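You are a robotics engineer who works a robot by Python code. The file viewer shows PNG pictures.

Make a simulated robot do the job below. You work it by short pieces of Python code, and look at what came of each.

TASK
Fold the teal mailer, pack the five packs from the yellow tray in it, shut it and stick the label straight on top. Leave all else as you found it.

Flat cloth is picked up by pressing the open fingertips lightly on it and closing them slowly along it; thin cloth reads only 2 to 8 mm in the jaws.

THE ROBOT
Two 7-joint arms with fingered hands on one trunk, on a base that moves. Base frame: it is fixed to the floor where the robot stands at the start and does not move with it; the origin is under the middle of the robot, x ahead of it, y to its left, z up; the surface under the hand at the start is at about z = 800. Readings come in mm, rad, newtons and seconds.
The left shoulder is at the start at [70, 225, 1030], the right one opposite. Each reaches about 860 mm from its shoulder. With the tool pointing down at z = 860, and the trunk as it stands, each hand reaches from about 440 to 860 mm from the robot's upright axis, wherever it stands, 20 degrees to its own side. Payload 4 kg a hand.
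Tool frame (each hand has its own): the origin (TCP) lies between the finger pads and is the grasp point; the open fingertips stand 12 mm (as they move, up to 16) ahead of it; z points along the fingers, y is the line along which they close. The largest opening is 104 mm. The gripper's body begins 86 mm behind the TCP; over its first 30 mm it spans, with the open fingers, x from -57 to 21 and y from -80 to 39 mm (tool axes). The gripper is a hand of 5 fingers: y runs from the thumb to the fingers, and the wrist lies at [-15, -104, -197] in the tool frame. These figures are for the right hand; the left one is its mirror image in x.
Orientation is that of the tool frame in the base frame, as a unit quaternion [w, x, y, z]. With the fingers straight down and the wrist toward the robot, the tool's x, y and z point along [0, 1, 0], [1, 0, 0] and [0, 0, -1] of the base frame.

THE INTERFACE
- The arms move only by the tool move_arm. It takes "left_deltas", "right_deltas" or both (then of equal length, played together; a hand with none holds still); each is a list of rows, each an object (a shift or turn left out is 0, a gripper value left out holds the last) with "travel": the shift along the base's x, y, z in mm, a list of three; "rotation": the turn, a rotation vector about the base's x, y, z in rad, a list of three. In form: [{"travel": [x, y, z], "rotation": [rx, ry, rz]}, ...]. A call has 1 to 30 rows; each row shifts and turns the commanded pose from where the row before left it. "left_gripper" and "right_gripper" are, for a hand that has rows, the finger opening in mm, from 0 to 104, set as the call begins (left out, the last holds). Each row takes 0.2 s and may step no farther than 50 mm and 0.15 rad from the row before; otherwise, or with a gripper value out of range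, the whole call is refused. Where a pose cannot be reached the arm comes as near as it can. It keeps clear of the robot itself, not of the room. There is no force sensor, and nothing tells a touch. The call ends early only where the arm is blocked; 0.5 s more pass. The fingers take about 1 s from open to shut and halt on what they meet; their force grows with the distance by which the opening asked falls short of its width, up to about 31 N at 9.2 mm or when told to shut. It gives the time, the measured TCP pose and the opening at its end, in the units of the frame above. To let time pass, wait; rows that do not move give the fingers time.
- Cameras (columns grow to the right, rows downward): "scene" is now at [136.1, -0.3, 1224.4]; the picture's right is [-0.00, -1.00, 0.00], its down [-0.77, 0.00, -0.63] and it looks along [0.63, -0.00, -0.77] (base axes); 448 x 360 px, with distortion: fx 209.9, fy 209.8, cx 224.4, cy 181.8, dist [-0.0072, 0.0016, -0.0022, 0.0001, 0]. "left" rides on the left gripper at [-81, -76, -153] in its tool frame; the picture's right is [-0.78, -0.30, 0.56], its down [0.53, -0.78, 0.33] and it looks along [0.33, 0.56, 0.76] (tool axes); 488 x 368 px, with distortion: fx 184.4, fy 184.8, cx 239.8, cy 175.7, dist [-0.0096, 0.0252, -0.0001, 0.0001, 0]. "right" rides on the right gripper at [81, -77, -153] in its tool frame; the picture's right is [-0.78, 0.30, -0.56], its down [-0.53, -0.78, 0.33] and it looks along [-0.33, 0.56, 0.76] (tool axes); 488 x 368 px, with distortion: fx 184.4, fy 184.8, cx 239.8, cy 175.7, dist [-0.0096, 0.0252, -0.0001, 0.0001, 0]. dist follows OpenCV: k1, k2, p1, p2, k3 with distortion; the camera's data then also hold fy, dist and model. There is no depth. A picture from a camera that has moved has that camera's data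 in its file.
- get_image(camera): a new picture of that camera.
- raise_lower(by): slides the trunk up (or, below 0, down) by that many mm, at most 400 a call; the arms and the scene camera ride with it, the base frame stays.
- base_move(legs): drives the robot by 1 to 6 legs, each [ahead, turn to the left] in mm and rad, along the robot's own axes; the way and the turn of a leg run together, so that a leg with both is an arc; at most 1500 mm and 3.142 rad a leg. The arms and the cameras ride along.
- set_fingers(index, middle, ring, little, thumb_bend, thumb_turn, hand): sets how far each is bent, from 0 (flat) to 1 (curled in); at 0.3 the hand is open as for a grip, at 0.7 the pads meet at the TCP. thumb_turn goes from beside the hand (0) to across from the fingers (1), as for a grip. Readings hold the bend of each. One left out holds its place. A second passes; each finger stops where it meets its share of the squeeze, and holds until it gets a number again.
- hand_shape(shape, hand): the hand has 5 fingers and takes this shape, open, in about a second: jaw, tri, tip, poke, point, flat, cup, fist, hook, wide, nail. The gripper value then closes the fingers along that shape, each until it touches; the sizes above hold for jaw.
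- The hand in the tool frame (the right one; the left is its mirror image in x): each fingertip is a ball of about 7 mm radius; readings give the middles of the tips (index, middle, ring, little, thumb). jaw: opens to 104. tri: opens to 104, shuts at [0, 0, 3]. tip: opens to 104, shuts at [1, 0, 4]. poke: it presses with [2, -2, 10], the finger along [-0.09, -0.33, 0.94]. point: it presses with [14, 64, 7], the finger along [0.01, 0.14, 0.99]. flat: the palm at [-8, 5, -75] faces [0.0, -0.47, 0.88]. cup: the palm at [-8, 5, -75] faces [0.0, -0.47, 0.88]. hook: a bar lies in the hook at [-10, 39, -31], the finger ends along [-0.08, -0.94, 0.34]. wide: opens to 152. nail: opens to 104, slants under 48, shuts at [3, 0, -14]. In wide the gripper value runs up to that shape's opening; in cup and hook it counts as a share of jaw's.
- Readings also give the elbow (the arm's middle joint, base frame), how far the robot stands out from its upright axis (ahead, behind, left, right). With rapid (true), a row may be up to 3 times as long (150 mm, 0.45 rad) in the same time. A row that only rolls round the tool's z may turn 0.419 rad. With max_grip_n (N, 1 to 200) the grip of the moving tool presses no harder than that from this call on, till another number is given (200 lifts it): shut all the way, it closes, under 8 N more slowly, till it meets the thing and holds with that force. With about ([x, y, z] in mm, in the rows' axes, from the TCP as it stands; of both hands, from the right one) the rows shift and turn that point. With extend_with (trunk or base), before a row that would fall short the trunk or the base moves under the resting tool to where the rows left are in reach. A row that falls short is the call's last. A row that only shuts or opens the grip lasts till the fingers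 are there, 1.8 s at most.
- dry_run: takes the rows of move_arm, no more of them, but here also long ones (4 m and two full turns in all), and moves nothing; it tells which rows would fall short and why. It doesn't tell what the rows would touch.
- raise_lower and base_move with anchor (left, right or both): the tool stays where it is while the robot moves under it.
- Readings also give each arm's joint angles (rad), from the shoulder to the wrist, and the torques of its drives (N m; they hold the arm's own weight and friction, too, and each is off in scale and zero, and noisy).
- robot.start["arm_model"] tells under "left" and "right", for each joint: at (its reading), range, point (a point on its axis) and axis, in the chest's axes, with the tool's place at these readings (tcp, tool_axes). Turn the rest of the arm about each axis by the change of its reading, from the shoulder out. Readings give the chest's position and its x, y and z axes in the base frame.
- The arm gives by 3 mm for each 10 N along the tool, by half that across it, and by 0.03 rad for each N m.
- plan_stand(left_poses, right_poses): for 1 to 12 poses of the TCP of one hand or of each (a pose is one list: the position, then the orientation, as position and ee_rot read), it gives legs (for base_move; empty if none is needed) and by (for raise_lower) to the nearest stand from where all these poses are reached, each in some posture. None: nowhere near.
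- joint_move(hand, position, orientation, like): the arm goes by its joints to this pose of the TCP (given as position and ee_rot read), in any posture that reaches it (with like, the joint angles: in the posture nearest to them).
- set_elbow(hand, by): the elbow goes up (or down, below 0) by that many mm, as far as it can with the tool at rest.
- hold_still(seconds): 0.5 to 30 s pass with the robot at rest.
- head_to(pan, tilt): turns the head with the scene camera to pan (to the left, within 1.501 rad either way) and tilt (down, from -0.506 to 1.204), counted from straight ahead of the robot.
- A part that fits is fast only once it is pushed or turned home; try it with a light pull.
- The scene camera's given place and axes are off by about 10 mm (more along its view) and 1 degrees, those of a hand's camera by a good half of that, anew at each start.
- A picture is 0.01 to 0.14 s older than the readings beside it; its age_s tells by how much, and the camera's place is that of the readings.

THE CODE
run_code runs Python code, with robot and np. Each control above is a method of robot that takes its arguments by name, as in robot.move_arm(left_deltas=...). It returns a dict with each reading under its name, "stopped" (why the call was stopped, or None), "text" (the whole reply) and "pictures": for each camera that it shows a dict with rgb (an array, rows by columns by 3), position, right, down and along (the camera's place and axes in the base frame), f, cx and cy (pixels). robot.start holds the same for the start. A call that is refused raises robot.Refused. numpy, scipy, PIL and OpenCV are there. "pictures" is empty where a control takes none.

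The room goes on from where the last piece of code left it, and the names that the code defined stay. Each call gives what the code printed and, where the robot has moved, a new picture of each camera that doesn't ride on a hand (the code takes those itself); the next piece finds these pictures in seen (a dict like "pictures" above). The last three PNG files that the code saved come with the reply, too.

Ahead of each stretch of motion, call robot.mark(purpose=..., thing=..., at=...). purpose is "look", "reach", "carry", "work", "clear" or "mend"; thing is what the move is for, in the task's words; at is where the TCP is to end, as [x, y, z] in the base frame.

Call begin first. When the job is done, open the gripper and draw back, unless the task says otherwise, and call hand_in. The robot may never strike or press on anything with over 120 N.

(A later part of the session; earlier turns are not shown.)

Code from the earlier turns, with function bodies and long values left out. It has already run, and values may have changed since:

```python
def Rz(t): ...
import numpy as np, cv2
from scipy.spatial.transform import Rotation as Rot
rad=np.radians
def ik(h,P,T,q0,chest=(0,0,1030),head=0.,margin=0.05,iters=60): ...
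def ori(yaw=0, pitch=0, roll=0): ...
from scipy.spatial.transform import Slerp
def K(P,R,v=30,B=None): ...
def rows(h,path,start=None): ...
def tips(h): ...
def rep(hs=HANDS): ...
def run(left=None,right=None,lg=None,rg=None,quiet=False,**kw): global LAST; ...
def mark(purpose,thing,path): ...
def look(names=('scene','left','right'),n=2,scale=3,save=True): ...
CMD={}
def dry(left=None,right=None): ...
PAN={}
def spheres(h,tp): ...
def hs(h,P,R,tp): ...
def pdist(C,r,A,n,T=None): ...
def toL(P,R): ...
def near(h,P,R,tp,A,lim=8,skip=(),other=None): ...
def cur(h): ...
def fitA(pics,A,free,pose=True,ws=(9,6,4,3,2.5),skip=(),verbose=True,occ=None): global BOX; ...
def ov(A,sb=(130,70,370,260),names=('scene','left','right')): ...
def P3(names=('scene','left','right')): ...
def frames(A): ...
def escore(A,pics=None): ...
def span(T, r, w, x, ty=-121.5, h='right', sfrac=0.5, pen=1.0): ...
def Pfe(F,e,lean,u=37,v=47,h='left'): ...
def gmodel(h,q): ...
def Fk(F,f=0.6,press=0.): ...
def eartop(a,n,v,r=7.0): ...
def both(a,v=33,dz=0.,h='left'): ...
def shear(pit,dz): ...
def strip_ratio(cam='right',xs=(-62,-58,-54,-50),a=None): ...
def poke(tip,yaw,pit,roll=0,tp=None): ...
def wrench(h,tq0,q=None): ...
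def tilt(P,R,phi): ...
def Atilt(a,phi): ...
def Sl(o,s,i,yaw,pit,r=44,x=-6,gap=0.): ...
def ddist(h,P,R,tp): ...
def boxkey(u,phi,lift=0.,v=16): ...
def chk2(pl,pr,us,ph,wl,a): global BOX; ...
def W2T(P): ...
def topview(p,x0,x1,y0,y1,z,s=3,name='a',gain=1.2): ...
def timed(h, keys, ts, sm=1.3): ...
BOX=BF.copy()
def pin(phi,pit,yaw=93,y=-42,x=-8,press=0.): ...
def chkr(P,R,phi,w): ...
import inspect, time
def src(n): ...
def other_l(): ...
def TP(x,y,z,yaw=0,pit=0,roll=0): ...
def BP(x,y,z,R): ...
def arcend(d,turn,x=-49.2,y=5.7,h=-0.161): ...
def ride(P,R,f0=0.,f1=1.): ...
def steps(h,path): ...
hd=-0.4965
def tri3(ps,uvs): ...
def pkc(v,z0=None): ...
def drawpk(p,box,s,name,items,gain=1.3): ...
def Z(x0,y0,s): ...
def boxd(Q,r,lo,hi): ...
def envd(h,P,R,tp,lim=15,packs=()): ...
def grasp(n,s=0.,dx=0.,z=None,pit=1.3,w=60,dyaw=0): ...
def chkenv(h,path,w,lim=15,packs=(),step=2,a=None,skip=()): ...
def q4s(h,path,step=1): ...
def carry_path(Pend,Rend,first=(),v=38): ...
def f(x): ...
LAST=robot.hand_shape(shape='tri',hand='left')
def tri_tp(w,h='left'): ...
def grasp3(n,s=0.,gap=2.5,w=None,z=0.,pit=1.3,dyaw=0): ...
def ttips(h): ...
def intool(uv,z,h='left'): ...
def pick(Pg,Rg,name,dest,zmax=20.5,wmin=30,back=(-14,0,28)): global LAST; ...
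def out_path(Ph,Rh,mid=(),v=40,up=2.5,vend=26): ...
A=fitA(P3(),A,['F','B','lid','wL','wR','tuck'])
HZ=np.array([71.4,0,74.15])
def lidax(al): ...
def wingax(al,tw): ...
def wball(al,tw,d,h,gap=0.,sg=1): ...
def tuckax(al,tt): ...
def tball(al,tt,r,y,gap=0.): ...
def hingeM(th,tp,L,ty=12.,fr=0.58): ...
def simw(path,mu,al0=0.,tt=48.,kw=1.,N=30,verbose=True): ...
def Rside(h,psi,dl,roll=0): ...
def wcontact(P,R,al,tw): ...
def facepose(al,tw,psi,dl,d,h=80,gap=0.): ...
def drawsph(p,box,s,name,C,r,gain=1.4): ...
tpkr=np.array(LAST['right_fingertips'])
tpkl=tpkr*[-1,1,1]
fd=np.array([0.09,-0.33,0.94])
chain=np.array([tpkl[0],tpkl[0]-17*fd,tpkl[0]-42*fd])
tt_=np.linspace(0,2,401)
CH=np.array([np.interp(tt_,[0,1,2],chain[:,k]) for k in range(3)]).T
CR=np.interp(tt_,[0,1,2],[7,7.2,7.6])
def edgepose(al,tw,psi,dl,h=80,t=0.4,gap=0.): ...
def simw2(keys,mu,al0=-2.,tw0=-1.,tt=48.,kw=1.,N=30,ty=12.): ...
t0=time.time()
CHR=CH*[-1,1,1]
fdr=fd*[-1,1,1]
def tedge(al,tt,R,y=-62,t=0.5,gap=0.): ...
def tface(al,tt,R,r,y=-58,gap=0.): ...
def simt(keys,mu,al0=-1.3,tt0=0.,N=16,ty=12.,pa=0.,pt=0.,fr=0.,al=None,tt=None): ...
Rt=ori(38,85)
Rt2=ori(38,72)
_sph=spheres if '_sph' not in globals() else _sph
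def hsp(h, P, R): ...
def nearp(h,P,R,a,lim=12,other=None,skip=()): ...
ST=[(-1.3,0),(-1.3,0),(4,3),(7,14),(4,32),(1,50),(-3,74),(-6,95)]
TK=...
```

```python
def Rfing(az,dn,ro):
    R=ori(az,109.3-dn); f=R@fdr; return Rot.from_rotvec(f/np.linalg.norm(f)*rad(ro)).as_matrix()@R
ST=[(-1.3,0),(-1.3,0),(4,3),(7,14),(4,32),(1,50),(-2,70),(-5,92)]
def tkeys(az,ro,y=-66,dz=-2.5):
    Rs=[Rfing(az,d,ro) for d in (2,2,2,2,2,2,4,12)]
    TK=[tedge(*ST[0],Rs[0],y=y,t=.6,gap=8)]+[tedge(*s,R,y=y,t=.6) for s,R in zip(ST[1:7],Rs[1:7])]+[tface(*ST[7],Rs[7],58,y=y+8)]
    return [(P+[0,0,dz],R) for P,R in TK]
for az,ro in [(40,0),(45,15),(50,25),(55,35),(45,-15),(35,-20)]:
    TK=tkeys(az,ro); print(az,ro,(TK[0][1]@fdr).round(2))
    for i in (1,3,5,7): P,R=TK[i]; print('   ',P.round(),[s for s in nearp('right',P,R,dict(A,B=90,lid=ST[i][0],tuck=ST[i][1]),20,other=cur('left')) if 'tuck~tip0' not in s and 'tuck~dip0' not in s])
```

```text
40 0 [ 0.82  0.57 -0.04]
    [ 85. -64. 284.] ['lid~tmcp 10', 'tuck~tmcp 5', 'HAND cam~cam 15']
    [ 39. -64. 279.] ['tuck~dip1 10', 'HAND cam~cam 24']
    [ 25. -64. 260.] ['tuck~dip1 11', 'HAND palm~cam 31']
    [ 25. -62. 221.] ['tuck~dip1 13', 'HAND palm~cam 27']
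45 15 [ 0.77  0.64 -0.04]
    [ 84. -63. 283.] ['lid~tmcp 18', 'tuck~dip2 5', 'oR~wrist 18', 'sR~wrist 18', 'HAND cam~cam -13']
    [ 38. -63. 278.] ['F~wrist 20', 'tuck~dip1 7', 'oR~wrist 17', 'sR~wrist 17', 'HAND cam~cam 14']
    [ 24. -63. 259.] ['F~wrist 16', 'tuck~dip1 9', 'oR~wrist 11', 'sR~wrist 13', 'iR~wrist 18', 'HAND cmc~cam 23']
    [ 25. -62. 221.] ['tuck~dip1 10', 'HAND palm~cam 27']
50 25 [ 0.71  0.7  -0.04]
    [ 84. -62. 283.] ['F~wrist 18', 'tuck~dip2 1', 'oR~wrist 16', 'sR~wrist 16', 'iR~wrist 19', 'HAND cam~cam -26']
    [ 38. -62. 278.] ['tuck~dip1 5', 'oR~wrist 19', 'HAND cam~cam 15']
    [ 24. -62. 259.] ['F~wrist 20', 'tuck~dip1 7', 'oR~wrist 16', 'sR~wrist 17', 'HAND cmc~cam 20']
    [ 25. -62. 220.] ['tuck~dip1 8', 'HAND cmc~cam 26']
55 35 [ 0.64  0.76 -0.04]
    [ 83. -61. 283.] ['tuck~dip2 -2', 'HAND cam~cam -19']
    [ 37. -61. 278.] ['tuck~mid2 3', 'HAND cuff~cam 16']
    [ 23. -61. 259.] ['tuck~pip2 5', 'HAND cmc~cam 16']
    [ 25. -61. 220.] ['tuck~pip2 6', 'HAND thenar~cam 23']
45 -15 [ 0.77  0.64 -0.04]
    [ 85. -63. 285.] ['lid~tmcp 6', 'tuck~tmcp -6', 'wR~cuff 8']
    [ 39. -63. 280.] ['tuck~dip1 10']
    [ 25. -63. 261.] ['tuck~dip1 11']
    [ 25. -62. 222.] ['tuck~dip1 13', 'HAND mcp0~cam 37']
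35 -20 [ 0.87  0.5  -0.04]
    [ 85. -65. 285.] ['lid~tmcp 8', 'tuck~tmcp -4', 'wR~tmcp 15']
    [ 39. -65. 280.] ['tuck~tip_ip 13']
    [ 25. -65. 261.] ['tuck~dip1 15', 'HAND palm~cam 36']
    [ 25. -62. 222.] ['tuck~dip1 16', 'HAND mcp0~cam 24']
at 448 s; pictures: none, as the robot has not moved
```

```python
MIR=np.diag([1,-1,1.]); MT=np.diag([-1,1,1.])
def mir(P,R): return MIR@P,MIR@R@MT
def tipL(C,R): return np.array(C,float)-R@tpkl[0],R
def tipR(C,R): return np.array(C,float)-R@tpkr[0],R
ST=[(-1.3,0),(-1.3,0),(4,3),(7,14),(4,32),(1,50),(-2,70),(-4,92)]
def tkeys(psi,y=-62,dz=-2.5):
    Rs=[Rside('right',psi,d) for d in (-2,-2,-2,-2,-2,-2,0,8)]
    TK=[tedge(*ST[0],Rs[0],y=y,t=.55,gap=8)]+[tedge(*s,R,y=y,t=.55) for s,R in zip(ST[1:7],Rs[1:7])]+[tface(*ST[7],Rs[7],58,y=y+4)]
    return [(P+[0,0,dz],R) for P,R in TK]
TK=tkeys(10)
for mu in (0.5,0.8): simt(TK,mu)
psi=8
KW=[edgepose(-2,-1,psi,20,gap=8),edgepose(-2,-1,psi,20),edgepose(9,5,psi,20),edgepose(15,16,psi,20),edgepose(15,35,psi,20),edgepose(14,52,psi,20),facepose(12,78,psi+22,22,56.5,78),facepose(12,103,58,25,51,77),facepose(30,104,60,28,51,77),facepose(47,104,62,30,51,77)]
PIN=tipL((-52,109,83),Rside('left',42,35))
for i in (1,3,5,7): P,R=TK[i]; print(P.round(),nearp('right',P,R,dict(A,B=90,lid=ST[i][0],tuck=ST[i][1]),20,other=hsp('left',*PIN)))
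print(nearp('left',*PIN,A,20))
def iktrack(h,keys,chest,head,start=None,q=None,n=4):
    q=np.array(LAST[h+'_joint angles']) if q is None else q; P0,R0=start; out=[]
    for P,R in keys:
        sl=Slerp([0,1],Rot.from_matrix([R0,R]))
        for s in np.linspace(0,1,n+1)[1:]: q,e,er,el=ik(h,P0+(P-P0)*s,sl(s).as_matrix(),q,chest=chest,head=head,margin=0.05,iters=50)
        P0,R0=P,R; print('  ',h[0],toL(P,R)[0].round(),'e%.0f'%e,q.round(2),'elbow',W2T(el).round())
    return q
BW=lambda k:BP(*k[0],k[1])
LK=[PIN]+[KW[i] for i in (0,5,7,9)]+[tipL((80,97,62),Rside('left',80,25))]
RK=[TK[0],TK[7]]+[mir(*KW[i]) for i in (0,5,7,9)]+[tipR((-75,70,175),ori(25,45)),tipR((-62,75,95),ori(25,55))]
for dzc in (120,):
    ch=(40.6,-25,1154+dzc)
    iktrack('left',[BW(k) for k in LK],ch,hd,(CMD['left'][0]+[0,0,dzc],CMD['left'][1])); iktrack('right',[BW(k) for k in RK],ch,hd,(CMD['right'][0]+[0,0,dzc],CMD['right'][1]))
```

```text
mu 0.5 a-1 t-1 r67 k0.5 F-0.1,-2.5|a4 t3 r67 k0.5 F0.1,-2.6|a8 t11 r67 k0.6 F0.5,-3.1|a4 t32 r67 k0.6 F0.5,-2.3|a1 t51 r67 k0.6 F0.6,-2.2|a-2 t70 r67 k0.6 F0.8,-2.1|a21 t41 r41 k2.0 F-0.0,-0.5 set 6 35
mu 0.8 a-1 t-1 r67 k0.5 F-0.1,-2.5|a4 t3 r67 k0.5 F0.1,-2.6|a8 t11 r67 k0.6 F0.5,-3.1|a4 t32 r67 k0.6 F0.5,-2.3|a1 t51 r67 k0.6 F0.6,-2.2|a-2 t70 r67 k0.6 F0.8,-2.1|a-4 t92 r58 k0.0 F0.9,-2.5 set 0 46
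[ 83. -58. 283.] ['tuck~dip0 -3', 'tuck~pip1 8', 'HAND wrist~cam 38']
[ 37. -58. 278.] ['tuck~dip0 -2', 'tuck~pip1 10', 'HAND wrist~cam 28']
[ 23. -58. 259.] ['tuck~dip0 -2', 'tuck~pip1 12', 'HAND wrist~cam 29']
[ 20. -59. 219.] ['tuck~tip0 -2', 'tuck~pip1 14', 'HAND wrist~cam 31']
['F~tip0 10', 'oL~tip0 1', 'sL~tip0 0', 'iL~tip0 1']
   l [-55. 112.  83.] e0 [-0.65  0.09 -0.2   2.24 -0.88 -0.78  2.16] elbow [-340.  476.  199.]
   l [ 85. 177. 150.] e0 [-0.19 -0.01 -0.1   2.01 -1.16 -1.14  2.5 ] elbow [-218.  400.  146.]
   l [  9. 146. 137.] e0 [-0.34 -0.   -0.3   2.07 -1.33 -1.28  2.65] elbow [-267.  415.  157.]
   l [  3. 101. 138.] e0 [-0.53  0.19  0.03  2.25 -0.16 -0.51  1.65] elbow [-296.  498.  185.]
   l [-22. 101.  89.] e0 [-0.59  0.18  0.02  2.17 -0.1  -0.43  1.53] elbow [-311.  502.  193.]
   l [ 79. 101.  62.] e0 [-0.2   0.74 -0.26  1.71  0.74 -0.08  1.21] elbow [-135.  608.  227.]
   r [ 83. -58. 291.] e0 [ 0.36 -0.2  -0.94  1.56 -1.23 -1.1   2.77] elbow [-178.    4.  179.]
   r [ 20. -59. 219.] e0 [ 0.13 -0.14 -0.94  1.7  -1.24 -1.1   2.63] elbow [-252.    6.  154.]
   r [  85. -177.  150.] e0 [ 0.25 -0.1  -0.65  1.51 -0.97 -0.93  2.43] elbow [-216.  -23.  161.]
   r [   9. -146.  137.] e0 [ 0.03 -0.06 -0.71  1.72 -1.09 -0.96  2.45] elbow [-290.  -10.  146.]
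   r [   3. -101.  138.] e0 [ 0.25  0.34 -0.73  1.79  0.32 -0.52  1.41] elbow [-266. -156.  172.]
   r [ -22. -101.   89.] e0 [ 0.21  0.37 -0.75  1.75  0.42 -0.48  1.23] elbow [-282. -161.  172.]
   r [-76.  67. 177.] e0 [ 0.29  0.22 -1.22  2.01 -0.48 -0.66  0.8 ] elbow [-245. -118.  164.]
   r [-64.  72.  97.] e0 [-0.14 -0.01 -0.8   1.66 -1.02  0.06  0.92] elbow [-347.   -8.  145.]
at 448 s; pictures: none, as the robot has not moved
```

```python
RB=ori(25,50)
BK=[(45,46,52,8),(45,46,52,0),(50,62,50,0),(53,85,46.5,0),(55,108,43,0),(57,113,42.5,0),(63,112,42,0),(68,109,42,0)]
for mu,fr in [(0.6,0),(0.6,90),(1.0,45),(1.0,120)]:
    simt([tface(a,t,RB,r_,y=30,gap=g) for a,t,r_,g in BK],mu,pa=21,pt=46,fr=fr,al=45,tt=46,N=14)
print([tball(a,t,r_,30,g).round().tolist() for a,t,r_,g in BK])
```

```text
mu 0.6 a40 t57 r60 k0.0 F0.3,-0.5|a46 t68 r58 k0.0 F0.9,-0.9|a49 t87 r56 k0.0 F2.0,-1.2|a50 t105 r55 k0.0 F2.6,-1.3|a52 t109 r55 k0.0 F2.7,-1.3|a58 t108 r54 k0.0 F2.8,-1.0|a63 t106 r54 k0.0 F2.8,-0.8 set 30 56
mu 0.6 a44 t50 r54 k0.0 F-0.1,-0.2|a48 t65 r55 k0.0 F0.2,-1.1|a51 t85 r52 k0.0 F1.6,-1.7|a52 t105 r51 k0.0 F2.6,-1.8|a54 t109 r51 k0.0 F2.8,-1.8|a59 t108 r51 k0.0 F2.8,-1.7|a65 t106 r51 k0.0 F2.8,-1.5 set 31 56
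mu 1.0 a42 t54 r58 k0.0 F0.0,-0.4|a47 t67 r56 k0.0 F0.5,-1.0|a50 t86 r53 k0.0 F1.8,-1.4|a51 t105 r53 k0.0 F2.6,-1.6|a53 t109 r52 k0.0 F2.8,-1.5|a59 t108 r52 k0.0 F2.8,-1.4|a64 t106 r52 k0.0 F2.8,-1.2 set 31 56
mu 1.0 a44 t49 r54 k0.0 F-0.1,-0.1|a48 t65 r54 k0.0 F-0.1,-1.2|a51 t85 r52 k0.0 F1.5,-1.8|a52 t105 r51 k0.0 F2.5,-2.0|a54 t109 r50 k0.0 F2.8,-2.0|a60 t108 r50 k0.0 F2.8,-2.0|a65 t106 r50 k0.0 F2.8,-1.7 set 31 56
[[-79.0, 30.0, 188.0], [-79.0, 30.0, 180.0], [-85.0, 30.0, 153.0], [-77.0, 30.0, 129.0], [-63.0, 30.0, 115.0], [-61.0, 30.0, 110.0], [-64.0, 30.0, 96.0], [-68.0, 30.0, 85.0]]
at 448 s; pictures: none, as the robot has not moved
```

```python
P0,R0=toL(*CMD['left'])
pl=timed('left',[K(P0+[-0.5,0,1.5],R0),K(P0+[-3,0,4],R0)],[1.5,3],sm=1)
mark('clear','green pack',[(pl[-1][0]+[0,0,120],pl[-1][1])])
run(left=pl,lg=62,max_grip_n=200); print(LAST['left_fingertips'])
z0=LAST['chest position'][2]
LAST=robot.raise_lower(by=120); dzc=LAST['chest position'][2]-z0; print(LAST['stopped'],dzc)
for h in CMD: CMD[h]=(CMD[h][0]+[0,0,120],CMD[h][1])
rep()
look(save=False)
A=fitA(P3(),A,['F','B','lid','wL','wR','tuck']); print(escore(A))
ov(A,sb=(160,110,360,260))
```

```text
t 450.1 stopped: None
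  left at [-2.8 27.9 51.8] ypr [-0.4  1.2 -0. ] err [-0.6  0.5 -1.5] rot [-0.     0.001 -0.002] w 61.6
    q [1.016, 0.785, -1.344, 2.225, 0.49, -1.765, 1.674] tq [16.66, 3.09, 7.23, 3.11, -0.88, -0.13, -0.1] elbow [-65. 347. 226.]
[[-8.7, 37.9, 3.3], [8.6, 38.3, 3.6], [25.1, -6.9, -55.7], [36.7, -9.4, -62.9], [0.1, -39.1, 3.1]]
None 119.09999999999991
t 452.2 stopped: None
  left at [ -2.2  26.4 171.2] ypr [-0.4  1.2 -0. ] err [ 0.1 -0.9 -2.1] rot [-0.     0.001 -0.002] w 61.6
    q [1.035, 0.789, -1.363, 2.225, 0.499, -1.759, 1.684] tq [16.65, 3.83, 7.09, 3.82, -0.73, -0.2, -0.15] elbow [-64. 349. 351.]
  right at [  -8.  -215.9  296.7] ypr [-0.3 -0.3 65.2] err [ 1.7 -2.2  1.7] rot [ 0.003  0.002 -0.001] w 0.1
    q [0.602, 0.351, -0.255, 1.595, 1.464, -1.285, 0.44] tq [16.88, 2.59, 2.21, 6.1, 0.82, 0.5, -0.09] elbow [-387. -359.  228.]
shift [ 1.6 -0.1 -0.1] {'F': '91.6(0.2)', 'B': '90.3(0.6)', 'lid': '-2.4(0.8)', 'wL': '2.2(4.1)', 'wR': '5.4(0.8)', 'tuck': '3.4(0.8)'} n [330, 300, 298] rms 0.54
0.8727712615873396
at 452 s; pictures: scene, scene.png, left.png, right.png
```

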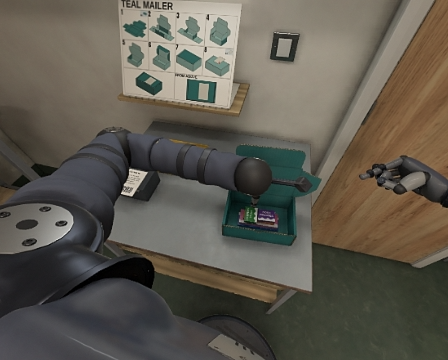

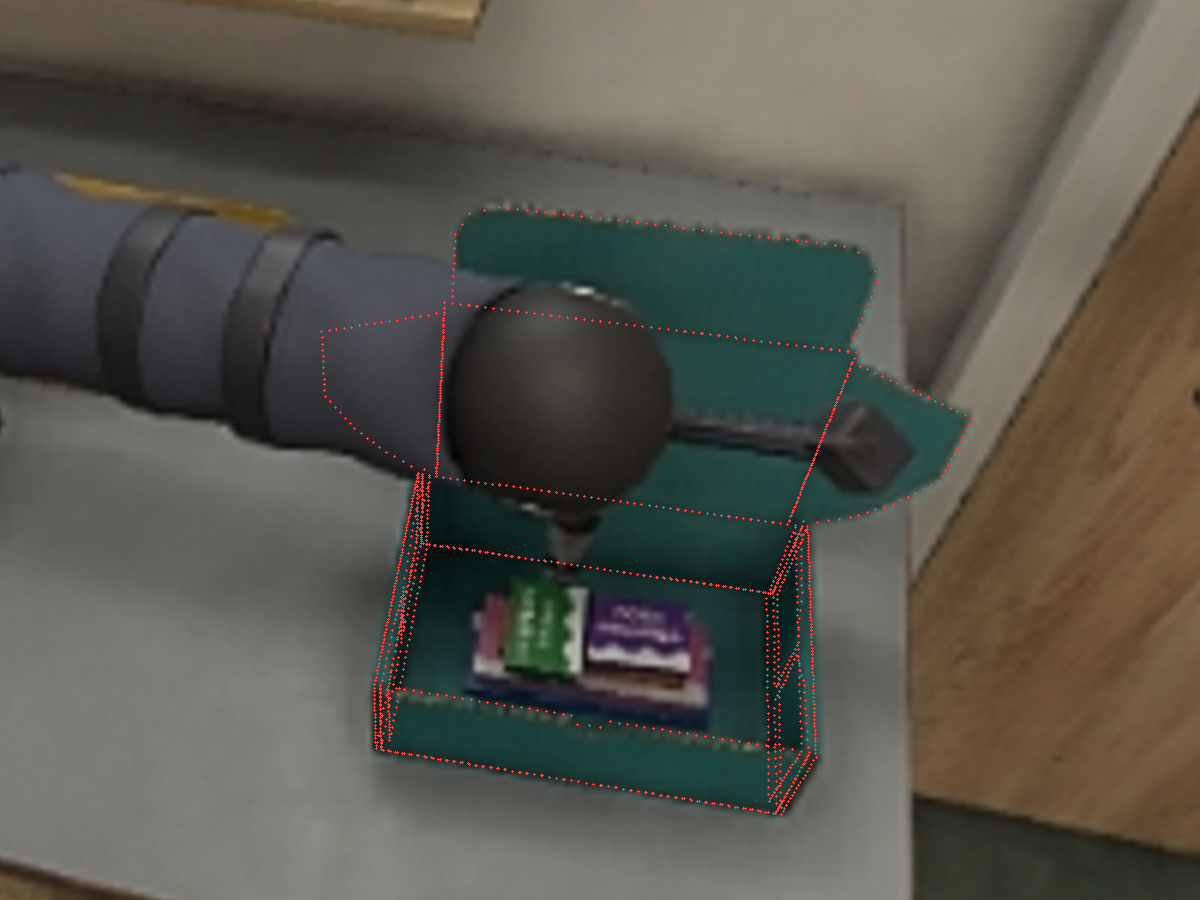

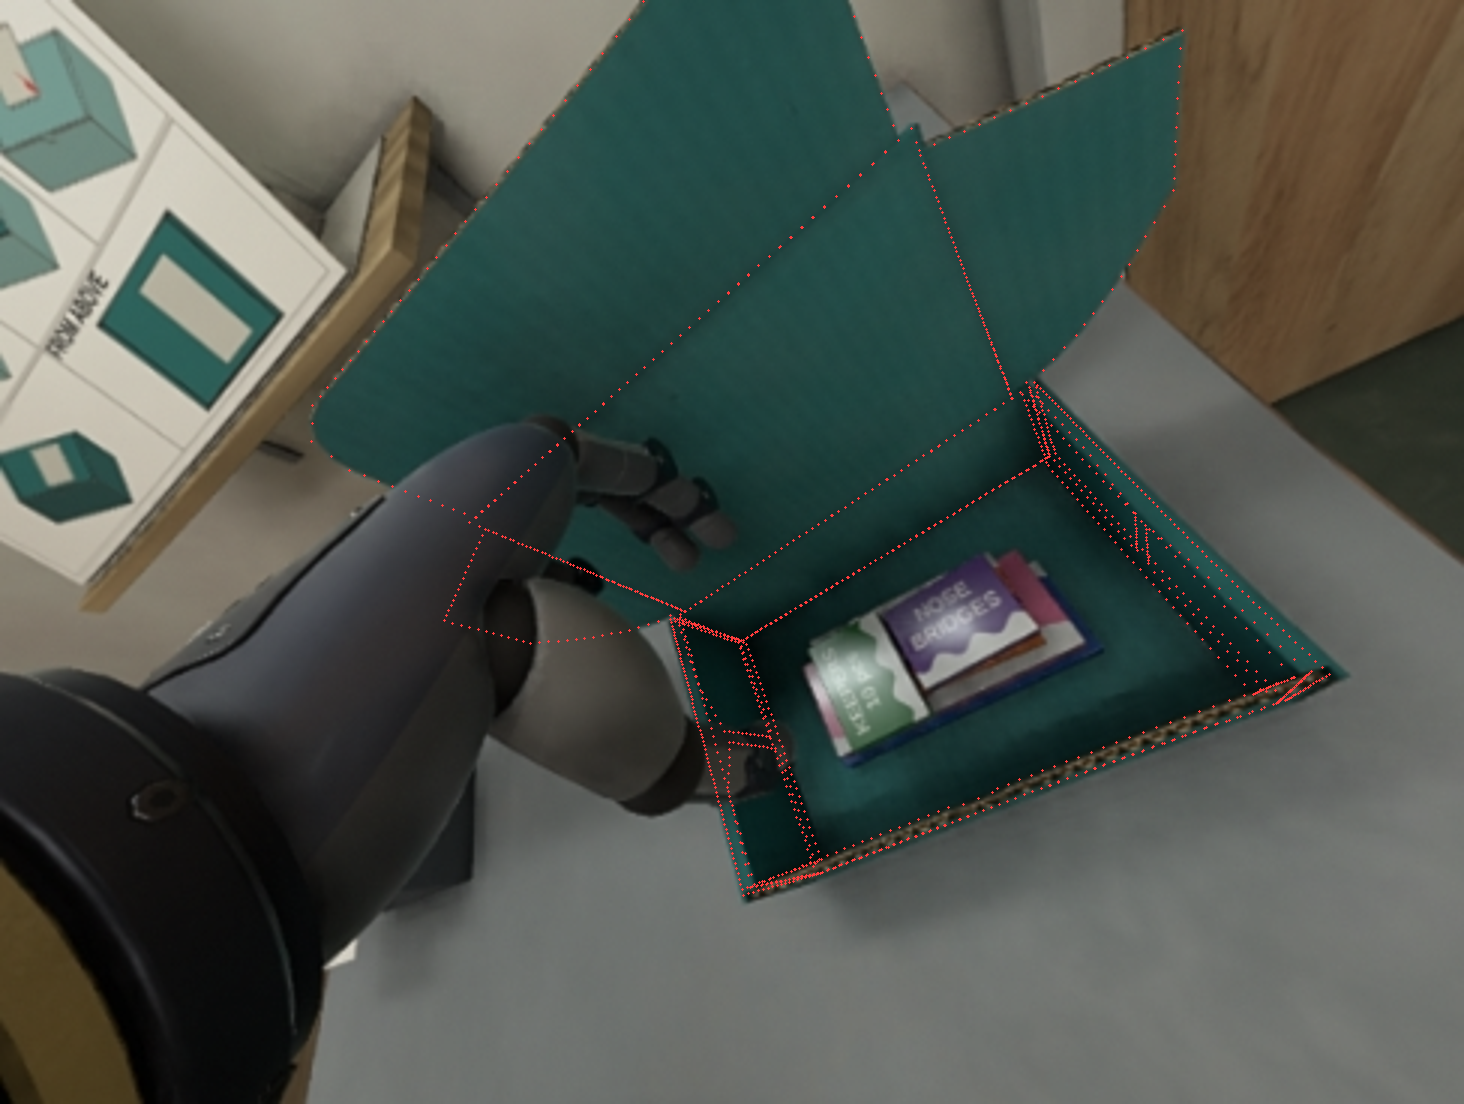

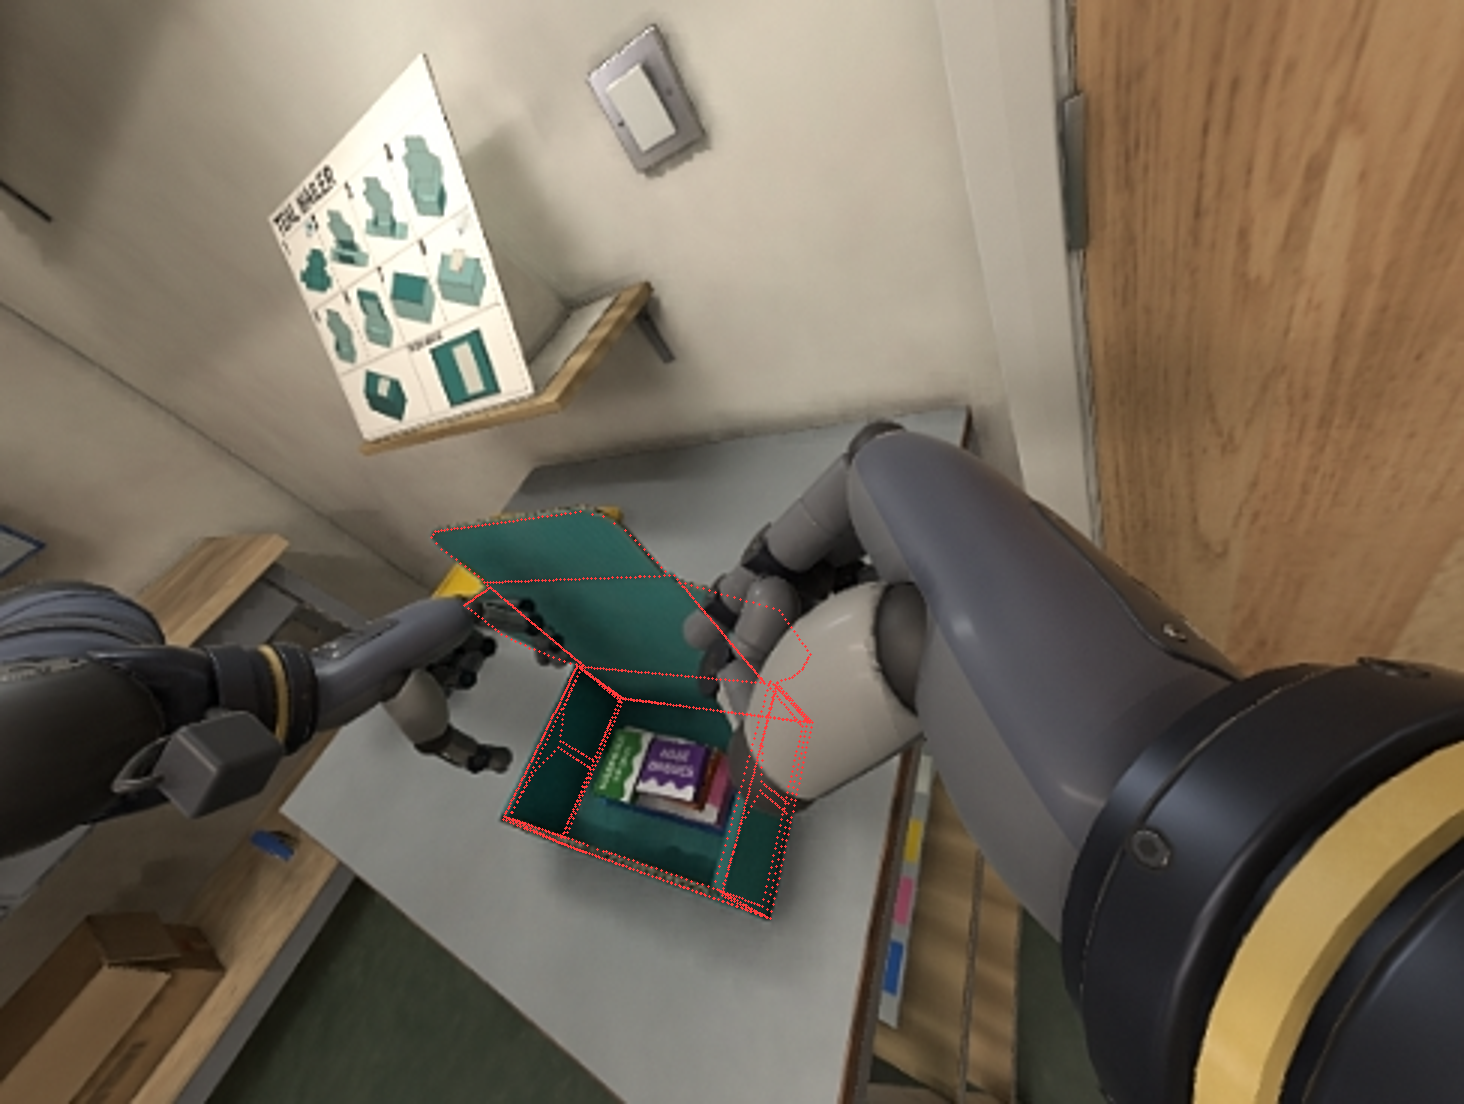

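```python
BOX[:2]-=Rz(BOX[3])[:2,:2]@[0.8,0]; A=dict(A,F=92.5,B=90,lid=-1.8,tuck=1.5,wL=-0.5,wR=4.)
PINH=tipL((-56,114,106),Rside('left',42,35))
pl=timed('left',[K(*PINH)],[12],sm=2)
Ph=TK[0][0]+[-8,-3,6]
pr=timed('right',[K((20,-130,300),Rside('right',45,10)),K(Ph,TK[0][1])],[7,12],sm=2)
print(steps('left',pl),steps('right',pr))
for i in range(0,len(pl),2):
    Pl_,Rl_=toL(*pl[i]); Pr_,Rr_=toL(*pr[min(i,len(pr)-1)])
    print(i,Pl_.round(),near('left',Pl_,Rl_,tri_tp(62),A,14),'|',Pr_.round(),nearp('right',Pr_,Rr_,A,14,other=hs('left',Pl_,Rl_,tri_tp(62))))
dry(left=pl,right=pr)
def dryk(lk,rk):
    r=robot.dry_run(left_deltas=rows('left',[BW(k) for k in lk]),right_deltas=rows('right',[BW(k) for k in rk])); print(' | '.join(l for l in r['text'].split('\n') if 'fingertips at' not in l)[:900])
BS=tipL((80,97,62),Rside('left',80,25))
lk=[PINH,PIN,PIN,PIN,(PIN[0]+[0,60,50],Rside('left',25,28))]+[KW[i] for i in (0,3,5,6,7,9)]+[(KW[9][0]+[30,50,0],KW[9][1]),BS,BS]
rk=[(Ph,TK[0][1]),TK[1],TK[4],TK[7],(TK[7][0]+[-20,-110,-20],TK[7][1])]+[mir(*KW[i]) for i in (0,3,5,6,7,9)]+[tipR((-60,-130,170),Rside('right',45,35)),tface(45,46,RB,52,30,8),tface(68,109,RB,42,30)]
dryk(lk,rk)
```

```text
(10.4, 0.104) (17.7, 0.129)
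0 [ -4.  30. 172.] [] | [  -9. -210.  295.] []
2 [-12.  42. 162.] [] | [  -1. -190.  296.] []
4 [-22.  57. 151.] [] | [   7. -166.  298.] []
6 [-31.  72. 140.] [] | [  16. -142.  299.] []
8 [-40.  87. 129.] [] | [  31. -116.  299.] []
10 [-50. 102. 117.] [] | [ 53. -89. 298.] []
12 [-58. 115. 108.] [] | [ 72. -65. 297.] ['tuck~tip0 10']
dry 14 rows: every row is in reach
right hand would fall short: row 12, 13 (row 12: joint 5 at its end (1 is at the shoulder); short by 25.0 mm and 0.087 rad; another posture of the arm reaches the last pose; with extend_with the robot looks for a place from which the rows are in reach)
at 452 s; pictures: scene
```

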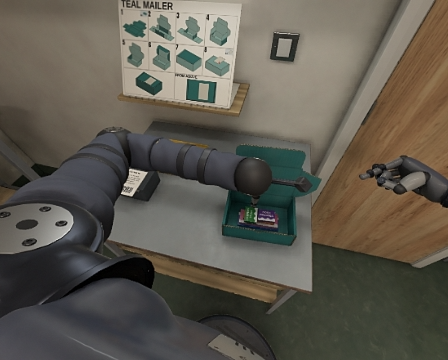

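```python
r=robot.dry_run(right_deltas=rows('right',[BW(k) for k in rk[:2]])); print(r['text']); print({k:v for k,v in r.items() if k not in('text','pictures')})
def dry1(h,ks):
    r=robot.dry_run(**{h+'_deltas':rows(h,[BW(k) for k in ks])}); print(h,' | '.join(l for l in r['text'].split('\n') if 'fingertips at' not in l)[:330])
dry1('right',rk[:11]+[tipR((-30,-140,110),Rside('right',62,30))])
dry1('right',rk[:11]+[tipR((-60,-130,170),Rside('right',62,30))])
dry1('right',rk[:11]+[tipR((-60,-130,170),Rside('right',30,30)),tface(45,46,Rside('right',15,30),52,30,8),tface(68,109,Rside('right',15,30),42,30)])
dry1('right',[rk[0]]+rk[5:])
dry1('right',rk[5:])
dry1('right',rk[9:])
```

```text
every row is in reach
right fingertips at the last pose, as now bent (base frame): [[614.0, -192.0, 1087.0], [564.0, -192.0, 1074.0], [556.0, -189.0, 1058.0], [550.0, -188.0, 1046.0], [570.0, -192.0, 1090.0]]
{'stopped': None, 'every row is in reach': '', 'right fingertips at the last pose, as now bent (base frame)': [[614.0, -192.0, 1087.0], [564.0, -192.0, 1074.0], [556.0, -189.0, 1058.0], [550.0, -188.0, 1046.0], [570.0, -192.0, 1090.0]]}
right every row is in reach
right every row is in reach
right every row is in reach
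right right hand would fall short: row 8 (row 8: joint 5 at its end (1 is at the shoulder); short by 25.0 mm and 0.087 rad; another posture of the arm reaches the last pose; with extend_with the robot looks for a place from which the rows are in reach)
right every row is in reach
right every row is in reach
at 452 s; pictures: scene
```

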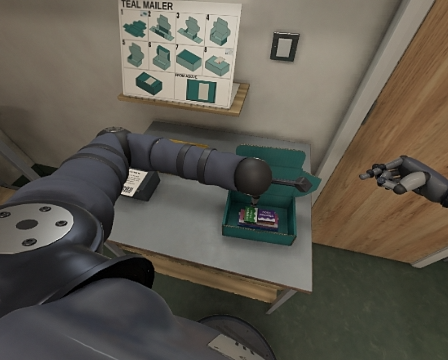

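```python
mark('reach','teal mailer: tuck flap of the lid',pr)
run(left=pl,right=pr)
LAST=robot.hand_shape(shape='poke',hand='left'); print(LAST['left_fingertips'])
look(n=3,save=False)
A=fitA(P3(),A,['F','B','lid','wL','wR','tuck']); print(escore(A),BOX); print(tips('left')[0],tips('right')[0])
ov(A,sb=(160,110,360,260))
```

```text
t 457.4 stopped: None
  left at [-58.6 115.5 105.3] ypr [ 48.3  -0.6 -54.9] err [ 0.3 -1.1 -1. ] rot [-0.003  0.006 -0.003] w 61.6
    q [0.166, 0.958, -1.299, 2.318, -0.677, -1.653, 2.964] tq [5.75, 9.32, 3.27, 6.5, -0.99, -0.4, -0.17] elbow [-210.  452.  276.]
  right at [ 75.8 -62.6 298.5] ypr [ 103.9 -176.1   87.7] err [ 0.7 -1.6  1.8] rot [ 0.004 -0.004  0.001] w 0.1
    q [1.019, 0.01, -1.634, 1.599, 2.562, 1.691, 0.068] tq [17.08, -3.86, 3.44, 3.26, -0.61, -0.22, -0.04] elbow [-257. -280.  302.]
[[-1.5, 3.9, 4.1], [9.0, -4.3, -44.7], [25.2, -6.4, -51.0], [39.1, -8.7, -54.4], [-11.0, 1.3, -39.1]]
shift [-2.6 -0.6  0.3] {'F': '92.5(0.3)', 'B': '90.7(0.8)', 'lid': '-2.5(1.2)', 'wL': '-4.0(1.5)', 'wR': '0.1(1.7)', 'tuck': '-1.0(2.4)'} n [201, 256, 12] rms 0.51
0.8655306753819838 [ 530.442 -124.831  800.5     -0.092]
[-49.678 116.645 104.247] [ 81.311 -61.892 300.734]
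at 459 s; pictures: scene, scene.png, left.png, right.png
```

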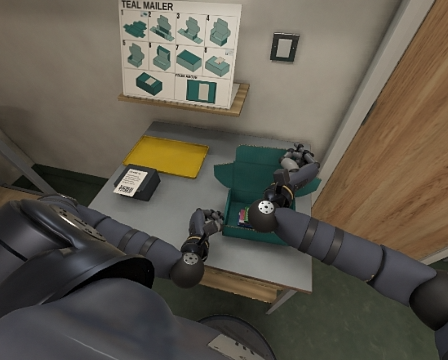

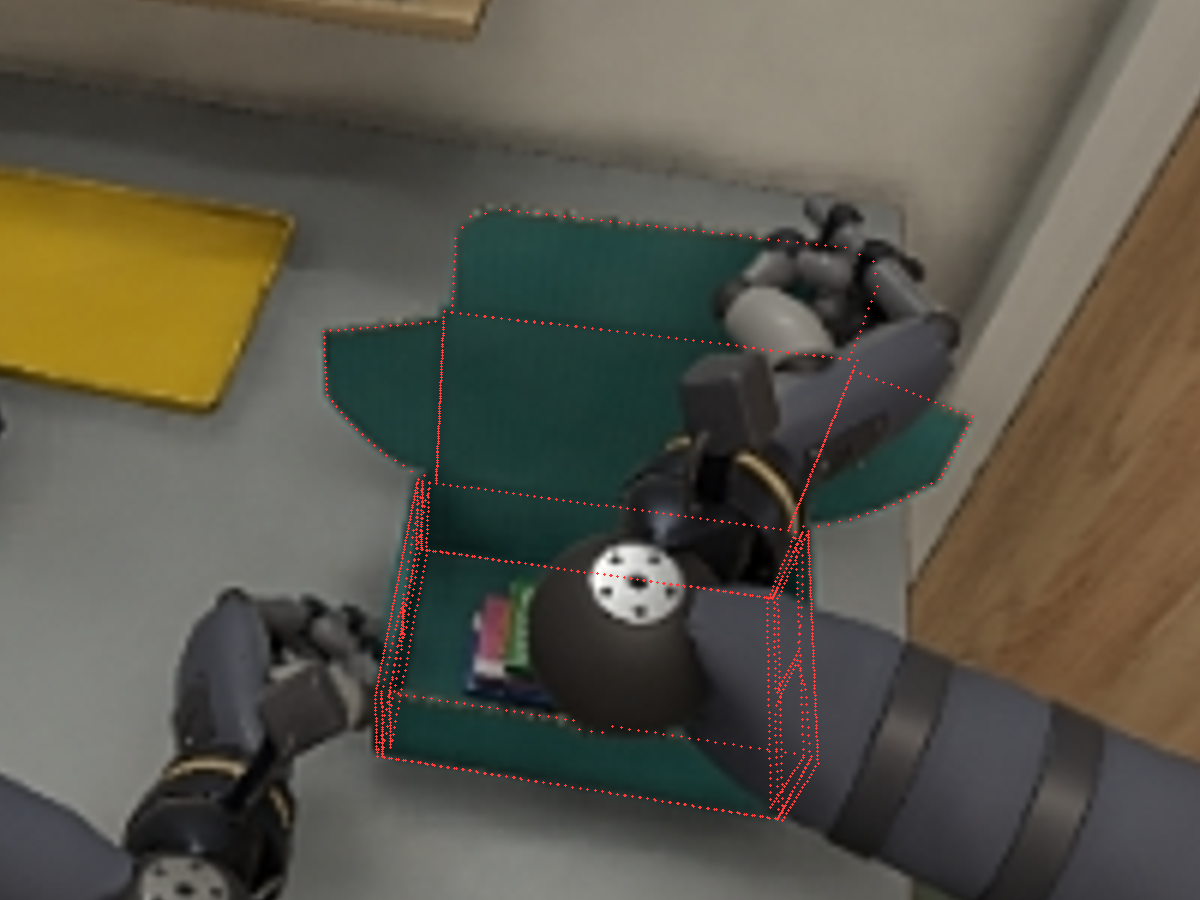

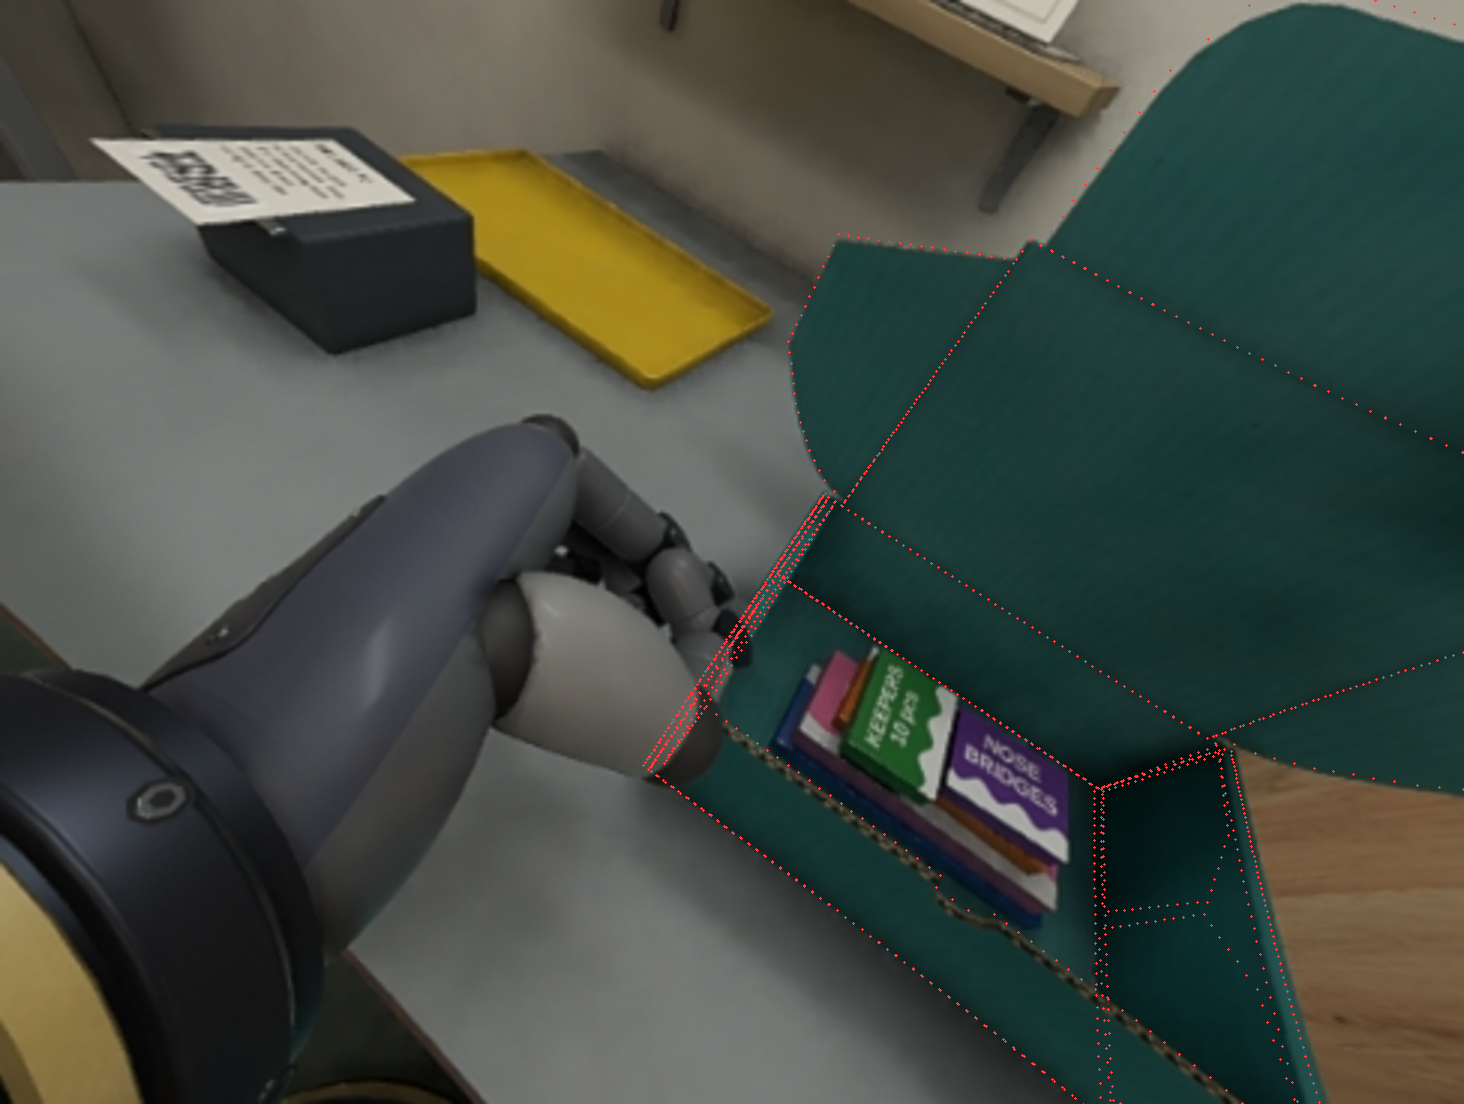

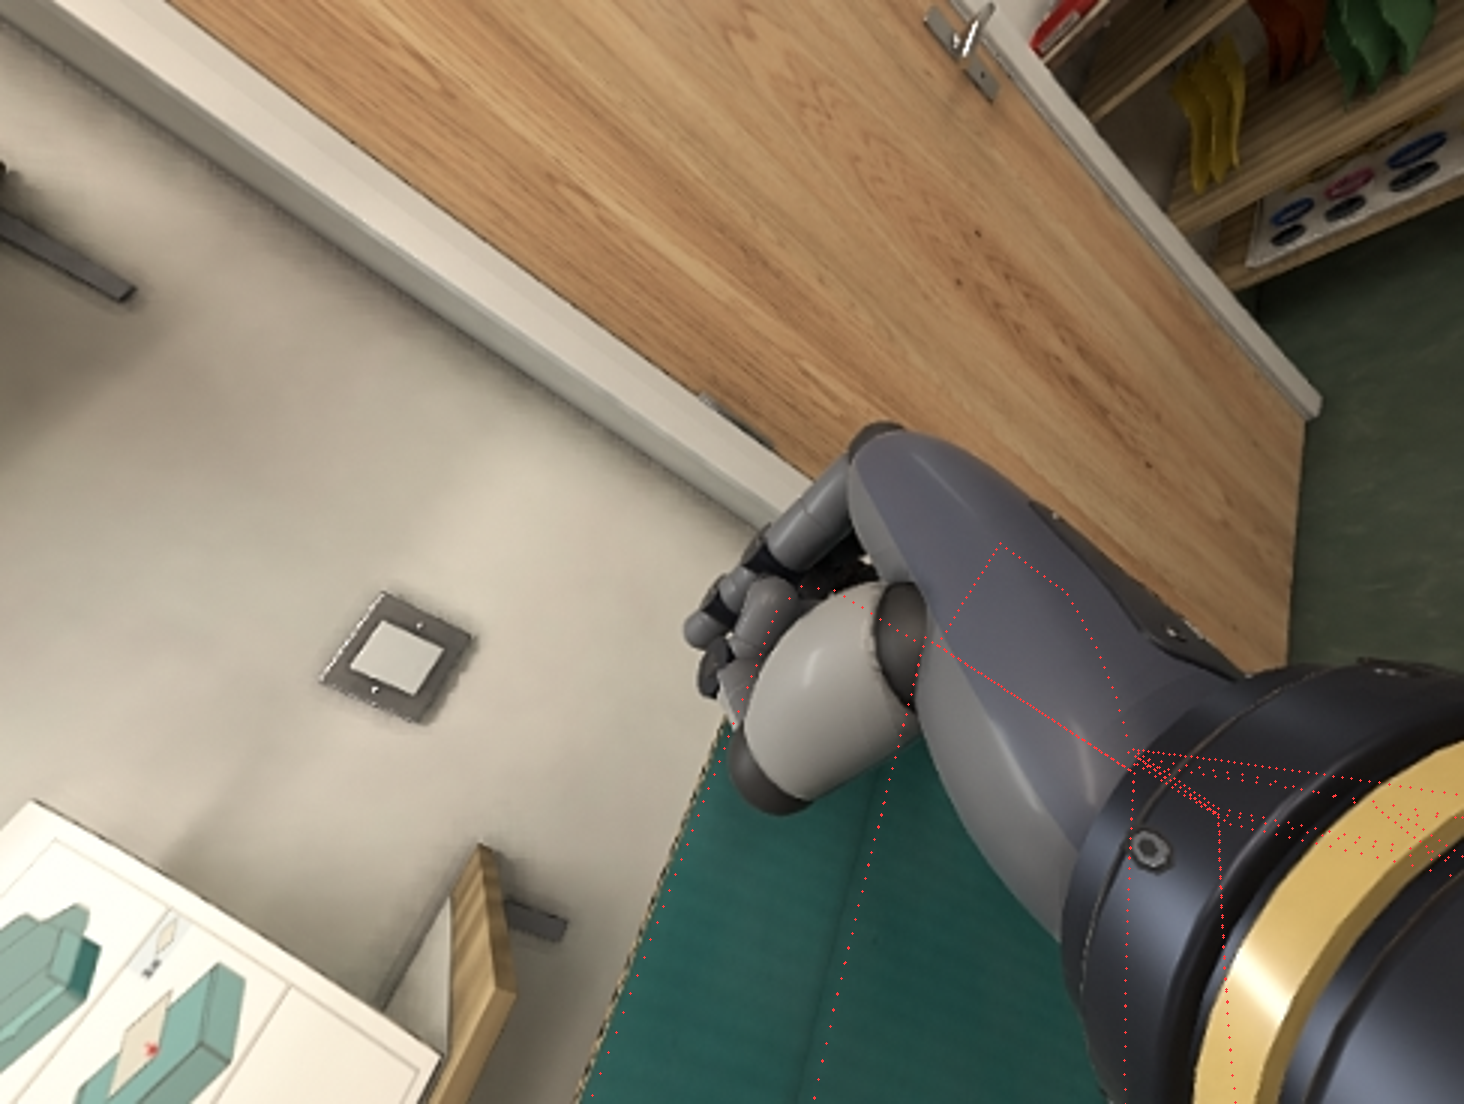

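```python
BOX=np.array([531.8,-124.4,800.5,-0.095]); A=dict(A,F=92.5,B=90,lid=-1.8,tuck=0,wL=-1,wR=3.)
PICS6=P3()
ST=[(-2,-1),(-2,-1),(4,3),(7,14),(4,32),(1,50),(-2,70),(-4,93)]
Rs=[Rside('right',10,d) for d in (-2,-2,-2,-2,-2,-2,-1,4)]
TK=[tedge(*ST[0],Rs[0],y=-62,t=.65,gap=8)]+[tedge(*s,R,y=-62,t=.65) for s,R in zip(ST[1:7],Rs[1:7])]+[tface(*ST[7],Rs[7],56,y=-57)]
TK=[(P+[0,0,-2.5],R) for P,R in TK]
for mu in (0.6,1.0): simt(TK,mu)
for P,R in TK: print(P.round(),end=' ')
pl=timed('left',[K(*tipL((-53,109.5,90),PIN[1])),K(*tipL((-52,109.5,80),PIN[1]))],[2,4])
pr=timed('right',[K(*k) for k in TK],np.cumsum([3,2,2.5,2.5,1.5,1.6,2,2.2]))
print(steps('right',pr))
if dry(left=pl,right=pr):
    tq0={h:np.array(LAST[h+'_joint torques']) for h in('left','right')}
    mark('work','teal mailer: crease the tuck flap',pr)
    run(left=pl,right=pr)
    print(tips('left')[0],tips('right')[0],wrench('left',tq0['left']))
    look(n=3,save=False)
    a=fitA(P3(),dict(A,lid=-4,tuck=90),['lid','tuck','wL','wR']); print(escore(a))
    ov(a,sb=(160,110,360,260))
```

```text
mu 0.6 a-1 t-1 r67 k0.9 F-0.1,-2.5|a5 t3 r67 k0.9 F0.1,-2.1|a10 t8 r67 k0.9 F0.4,-2.5|a6 t30 r67 k0.9 F0.6,-2.3|a3 t49 r67 k0.9 F0.6,-2.2|a-0 t69 r67 k0.9 F0.8,-2.1|a-2 t91 r52 k0.0 F0.9,-2.7 set 0 46
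mu 1.0 a-1 t-1 r67 k0.9 F-0.1,-2.5|a5 t3 r67 k0.9 F0.1,-2.1|a10 t8 r67 k0.9 F0.4,-2.5|a6 t30 r67 k0.9 F0.6,-2.3|a3 t49 r67 k0.9 F0.6,-2.1|a-0 t69 r67 k0.9 F0.8,-2.1|a-3 t92 r53 k0.0 F0.9,-2.7 set 0 46
[ 88. -57. 290.] [ 88. -57. 282.] [ 61. -57. 282.] [ 38. -57. 278.] [ 30. -57. 270.] [ 24. -57. 259.] [ 21. -57. 241.] [ 22. -58. 218.] (10.5, 0.037)
dry 19 rows: every row is in reach
t 463.3 stopped: None
  left at [-54.9 112.6  81.7] ypr [ 47.7   0.1 -55.3] err [-0.   0.5  1.4] rot [-0.003 -0.005 -0.004] w 0.1
    q [-0.007, 0.881, -1.114, 2.231, -0.756, -1.543, 2.909] tq [1.18, 7.43, 1.64, 5.75, -0.26, 0.2, -0.21] elbow [-244.  452.  250.]
  right at [ 21.7 -58.1 221.4] ypr [-79.6   0.3  86.4] err [-0.1 -0.5  3.4] rot [ 0.001 -0.007  0.003] w 0.1
    q [0.737, 0.068, -1.574, 1.665, 2.358, 1.66, -0.049] tq [11.94, -3.34, 2.46, 2.95, -0.08, 0.03, -0.31] elbow [-318. -273.  230.]
[-56.14  106.537  83.997] [ 23.934 -58.923 223.677] [3.8 0.8 4.3]
shift [ 0.2 -0.8  0.5] {'lid': '-9.5(0.2)', 'tuck': '95.1(0.3)', 'wL': '-4.9(1.3)', 'wR': '1.4(1.5)'} n [261, 279, 67] rms 0.52
0.8965247689589565
at 463 s; pictures: scene, scene.png, left.png, right.png
```

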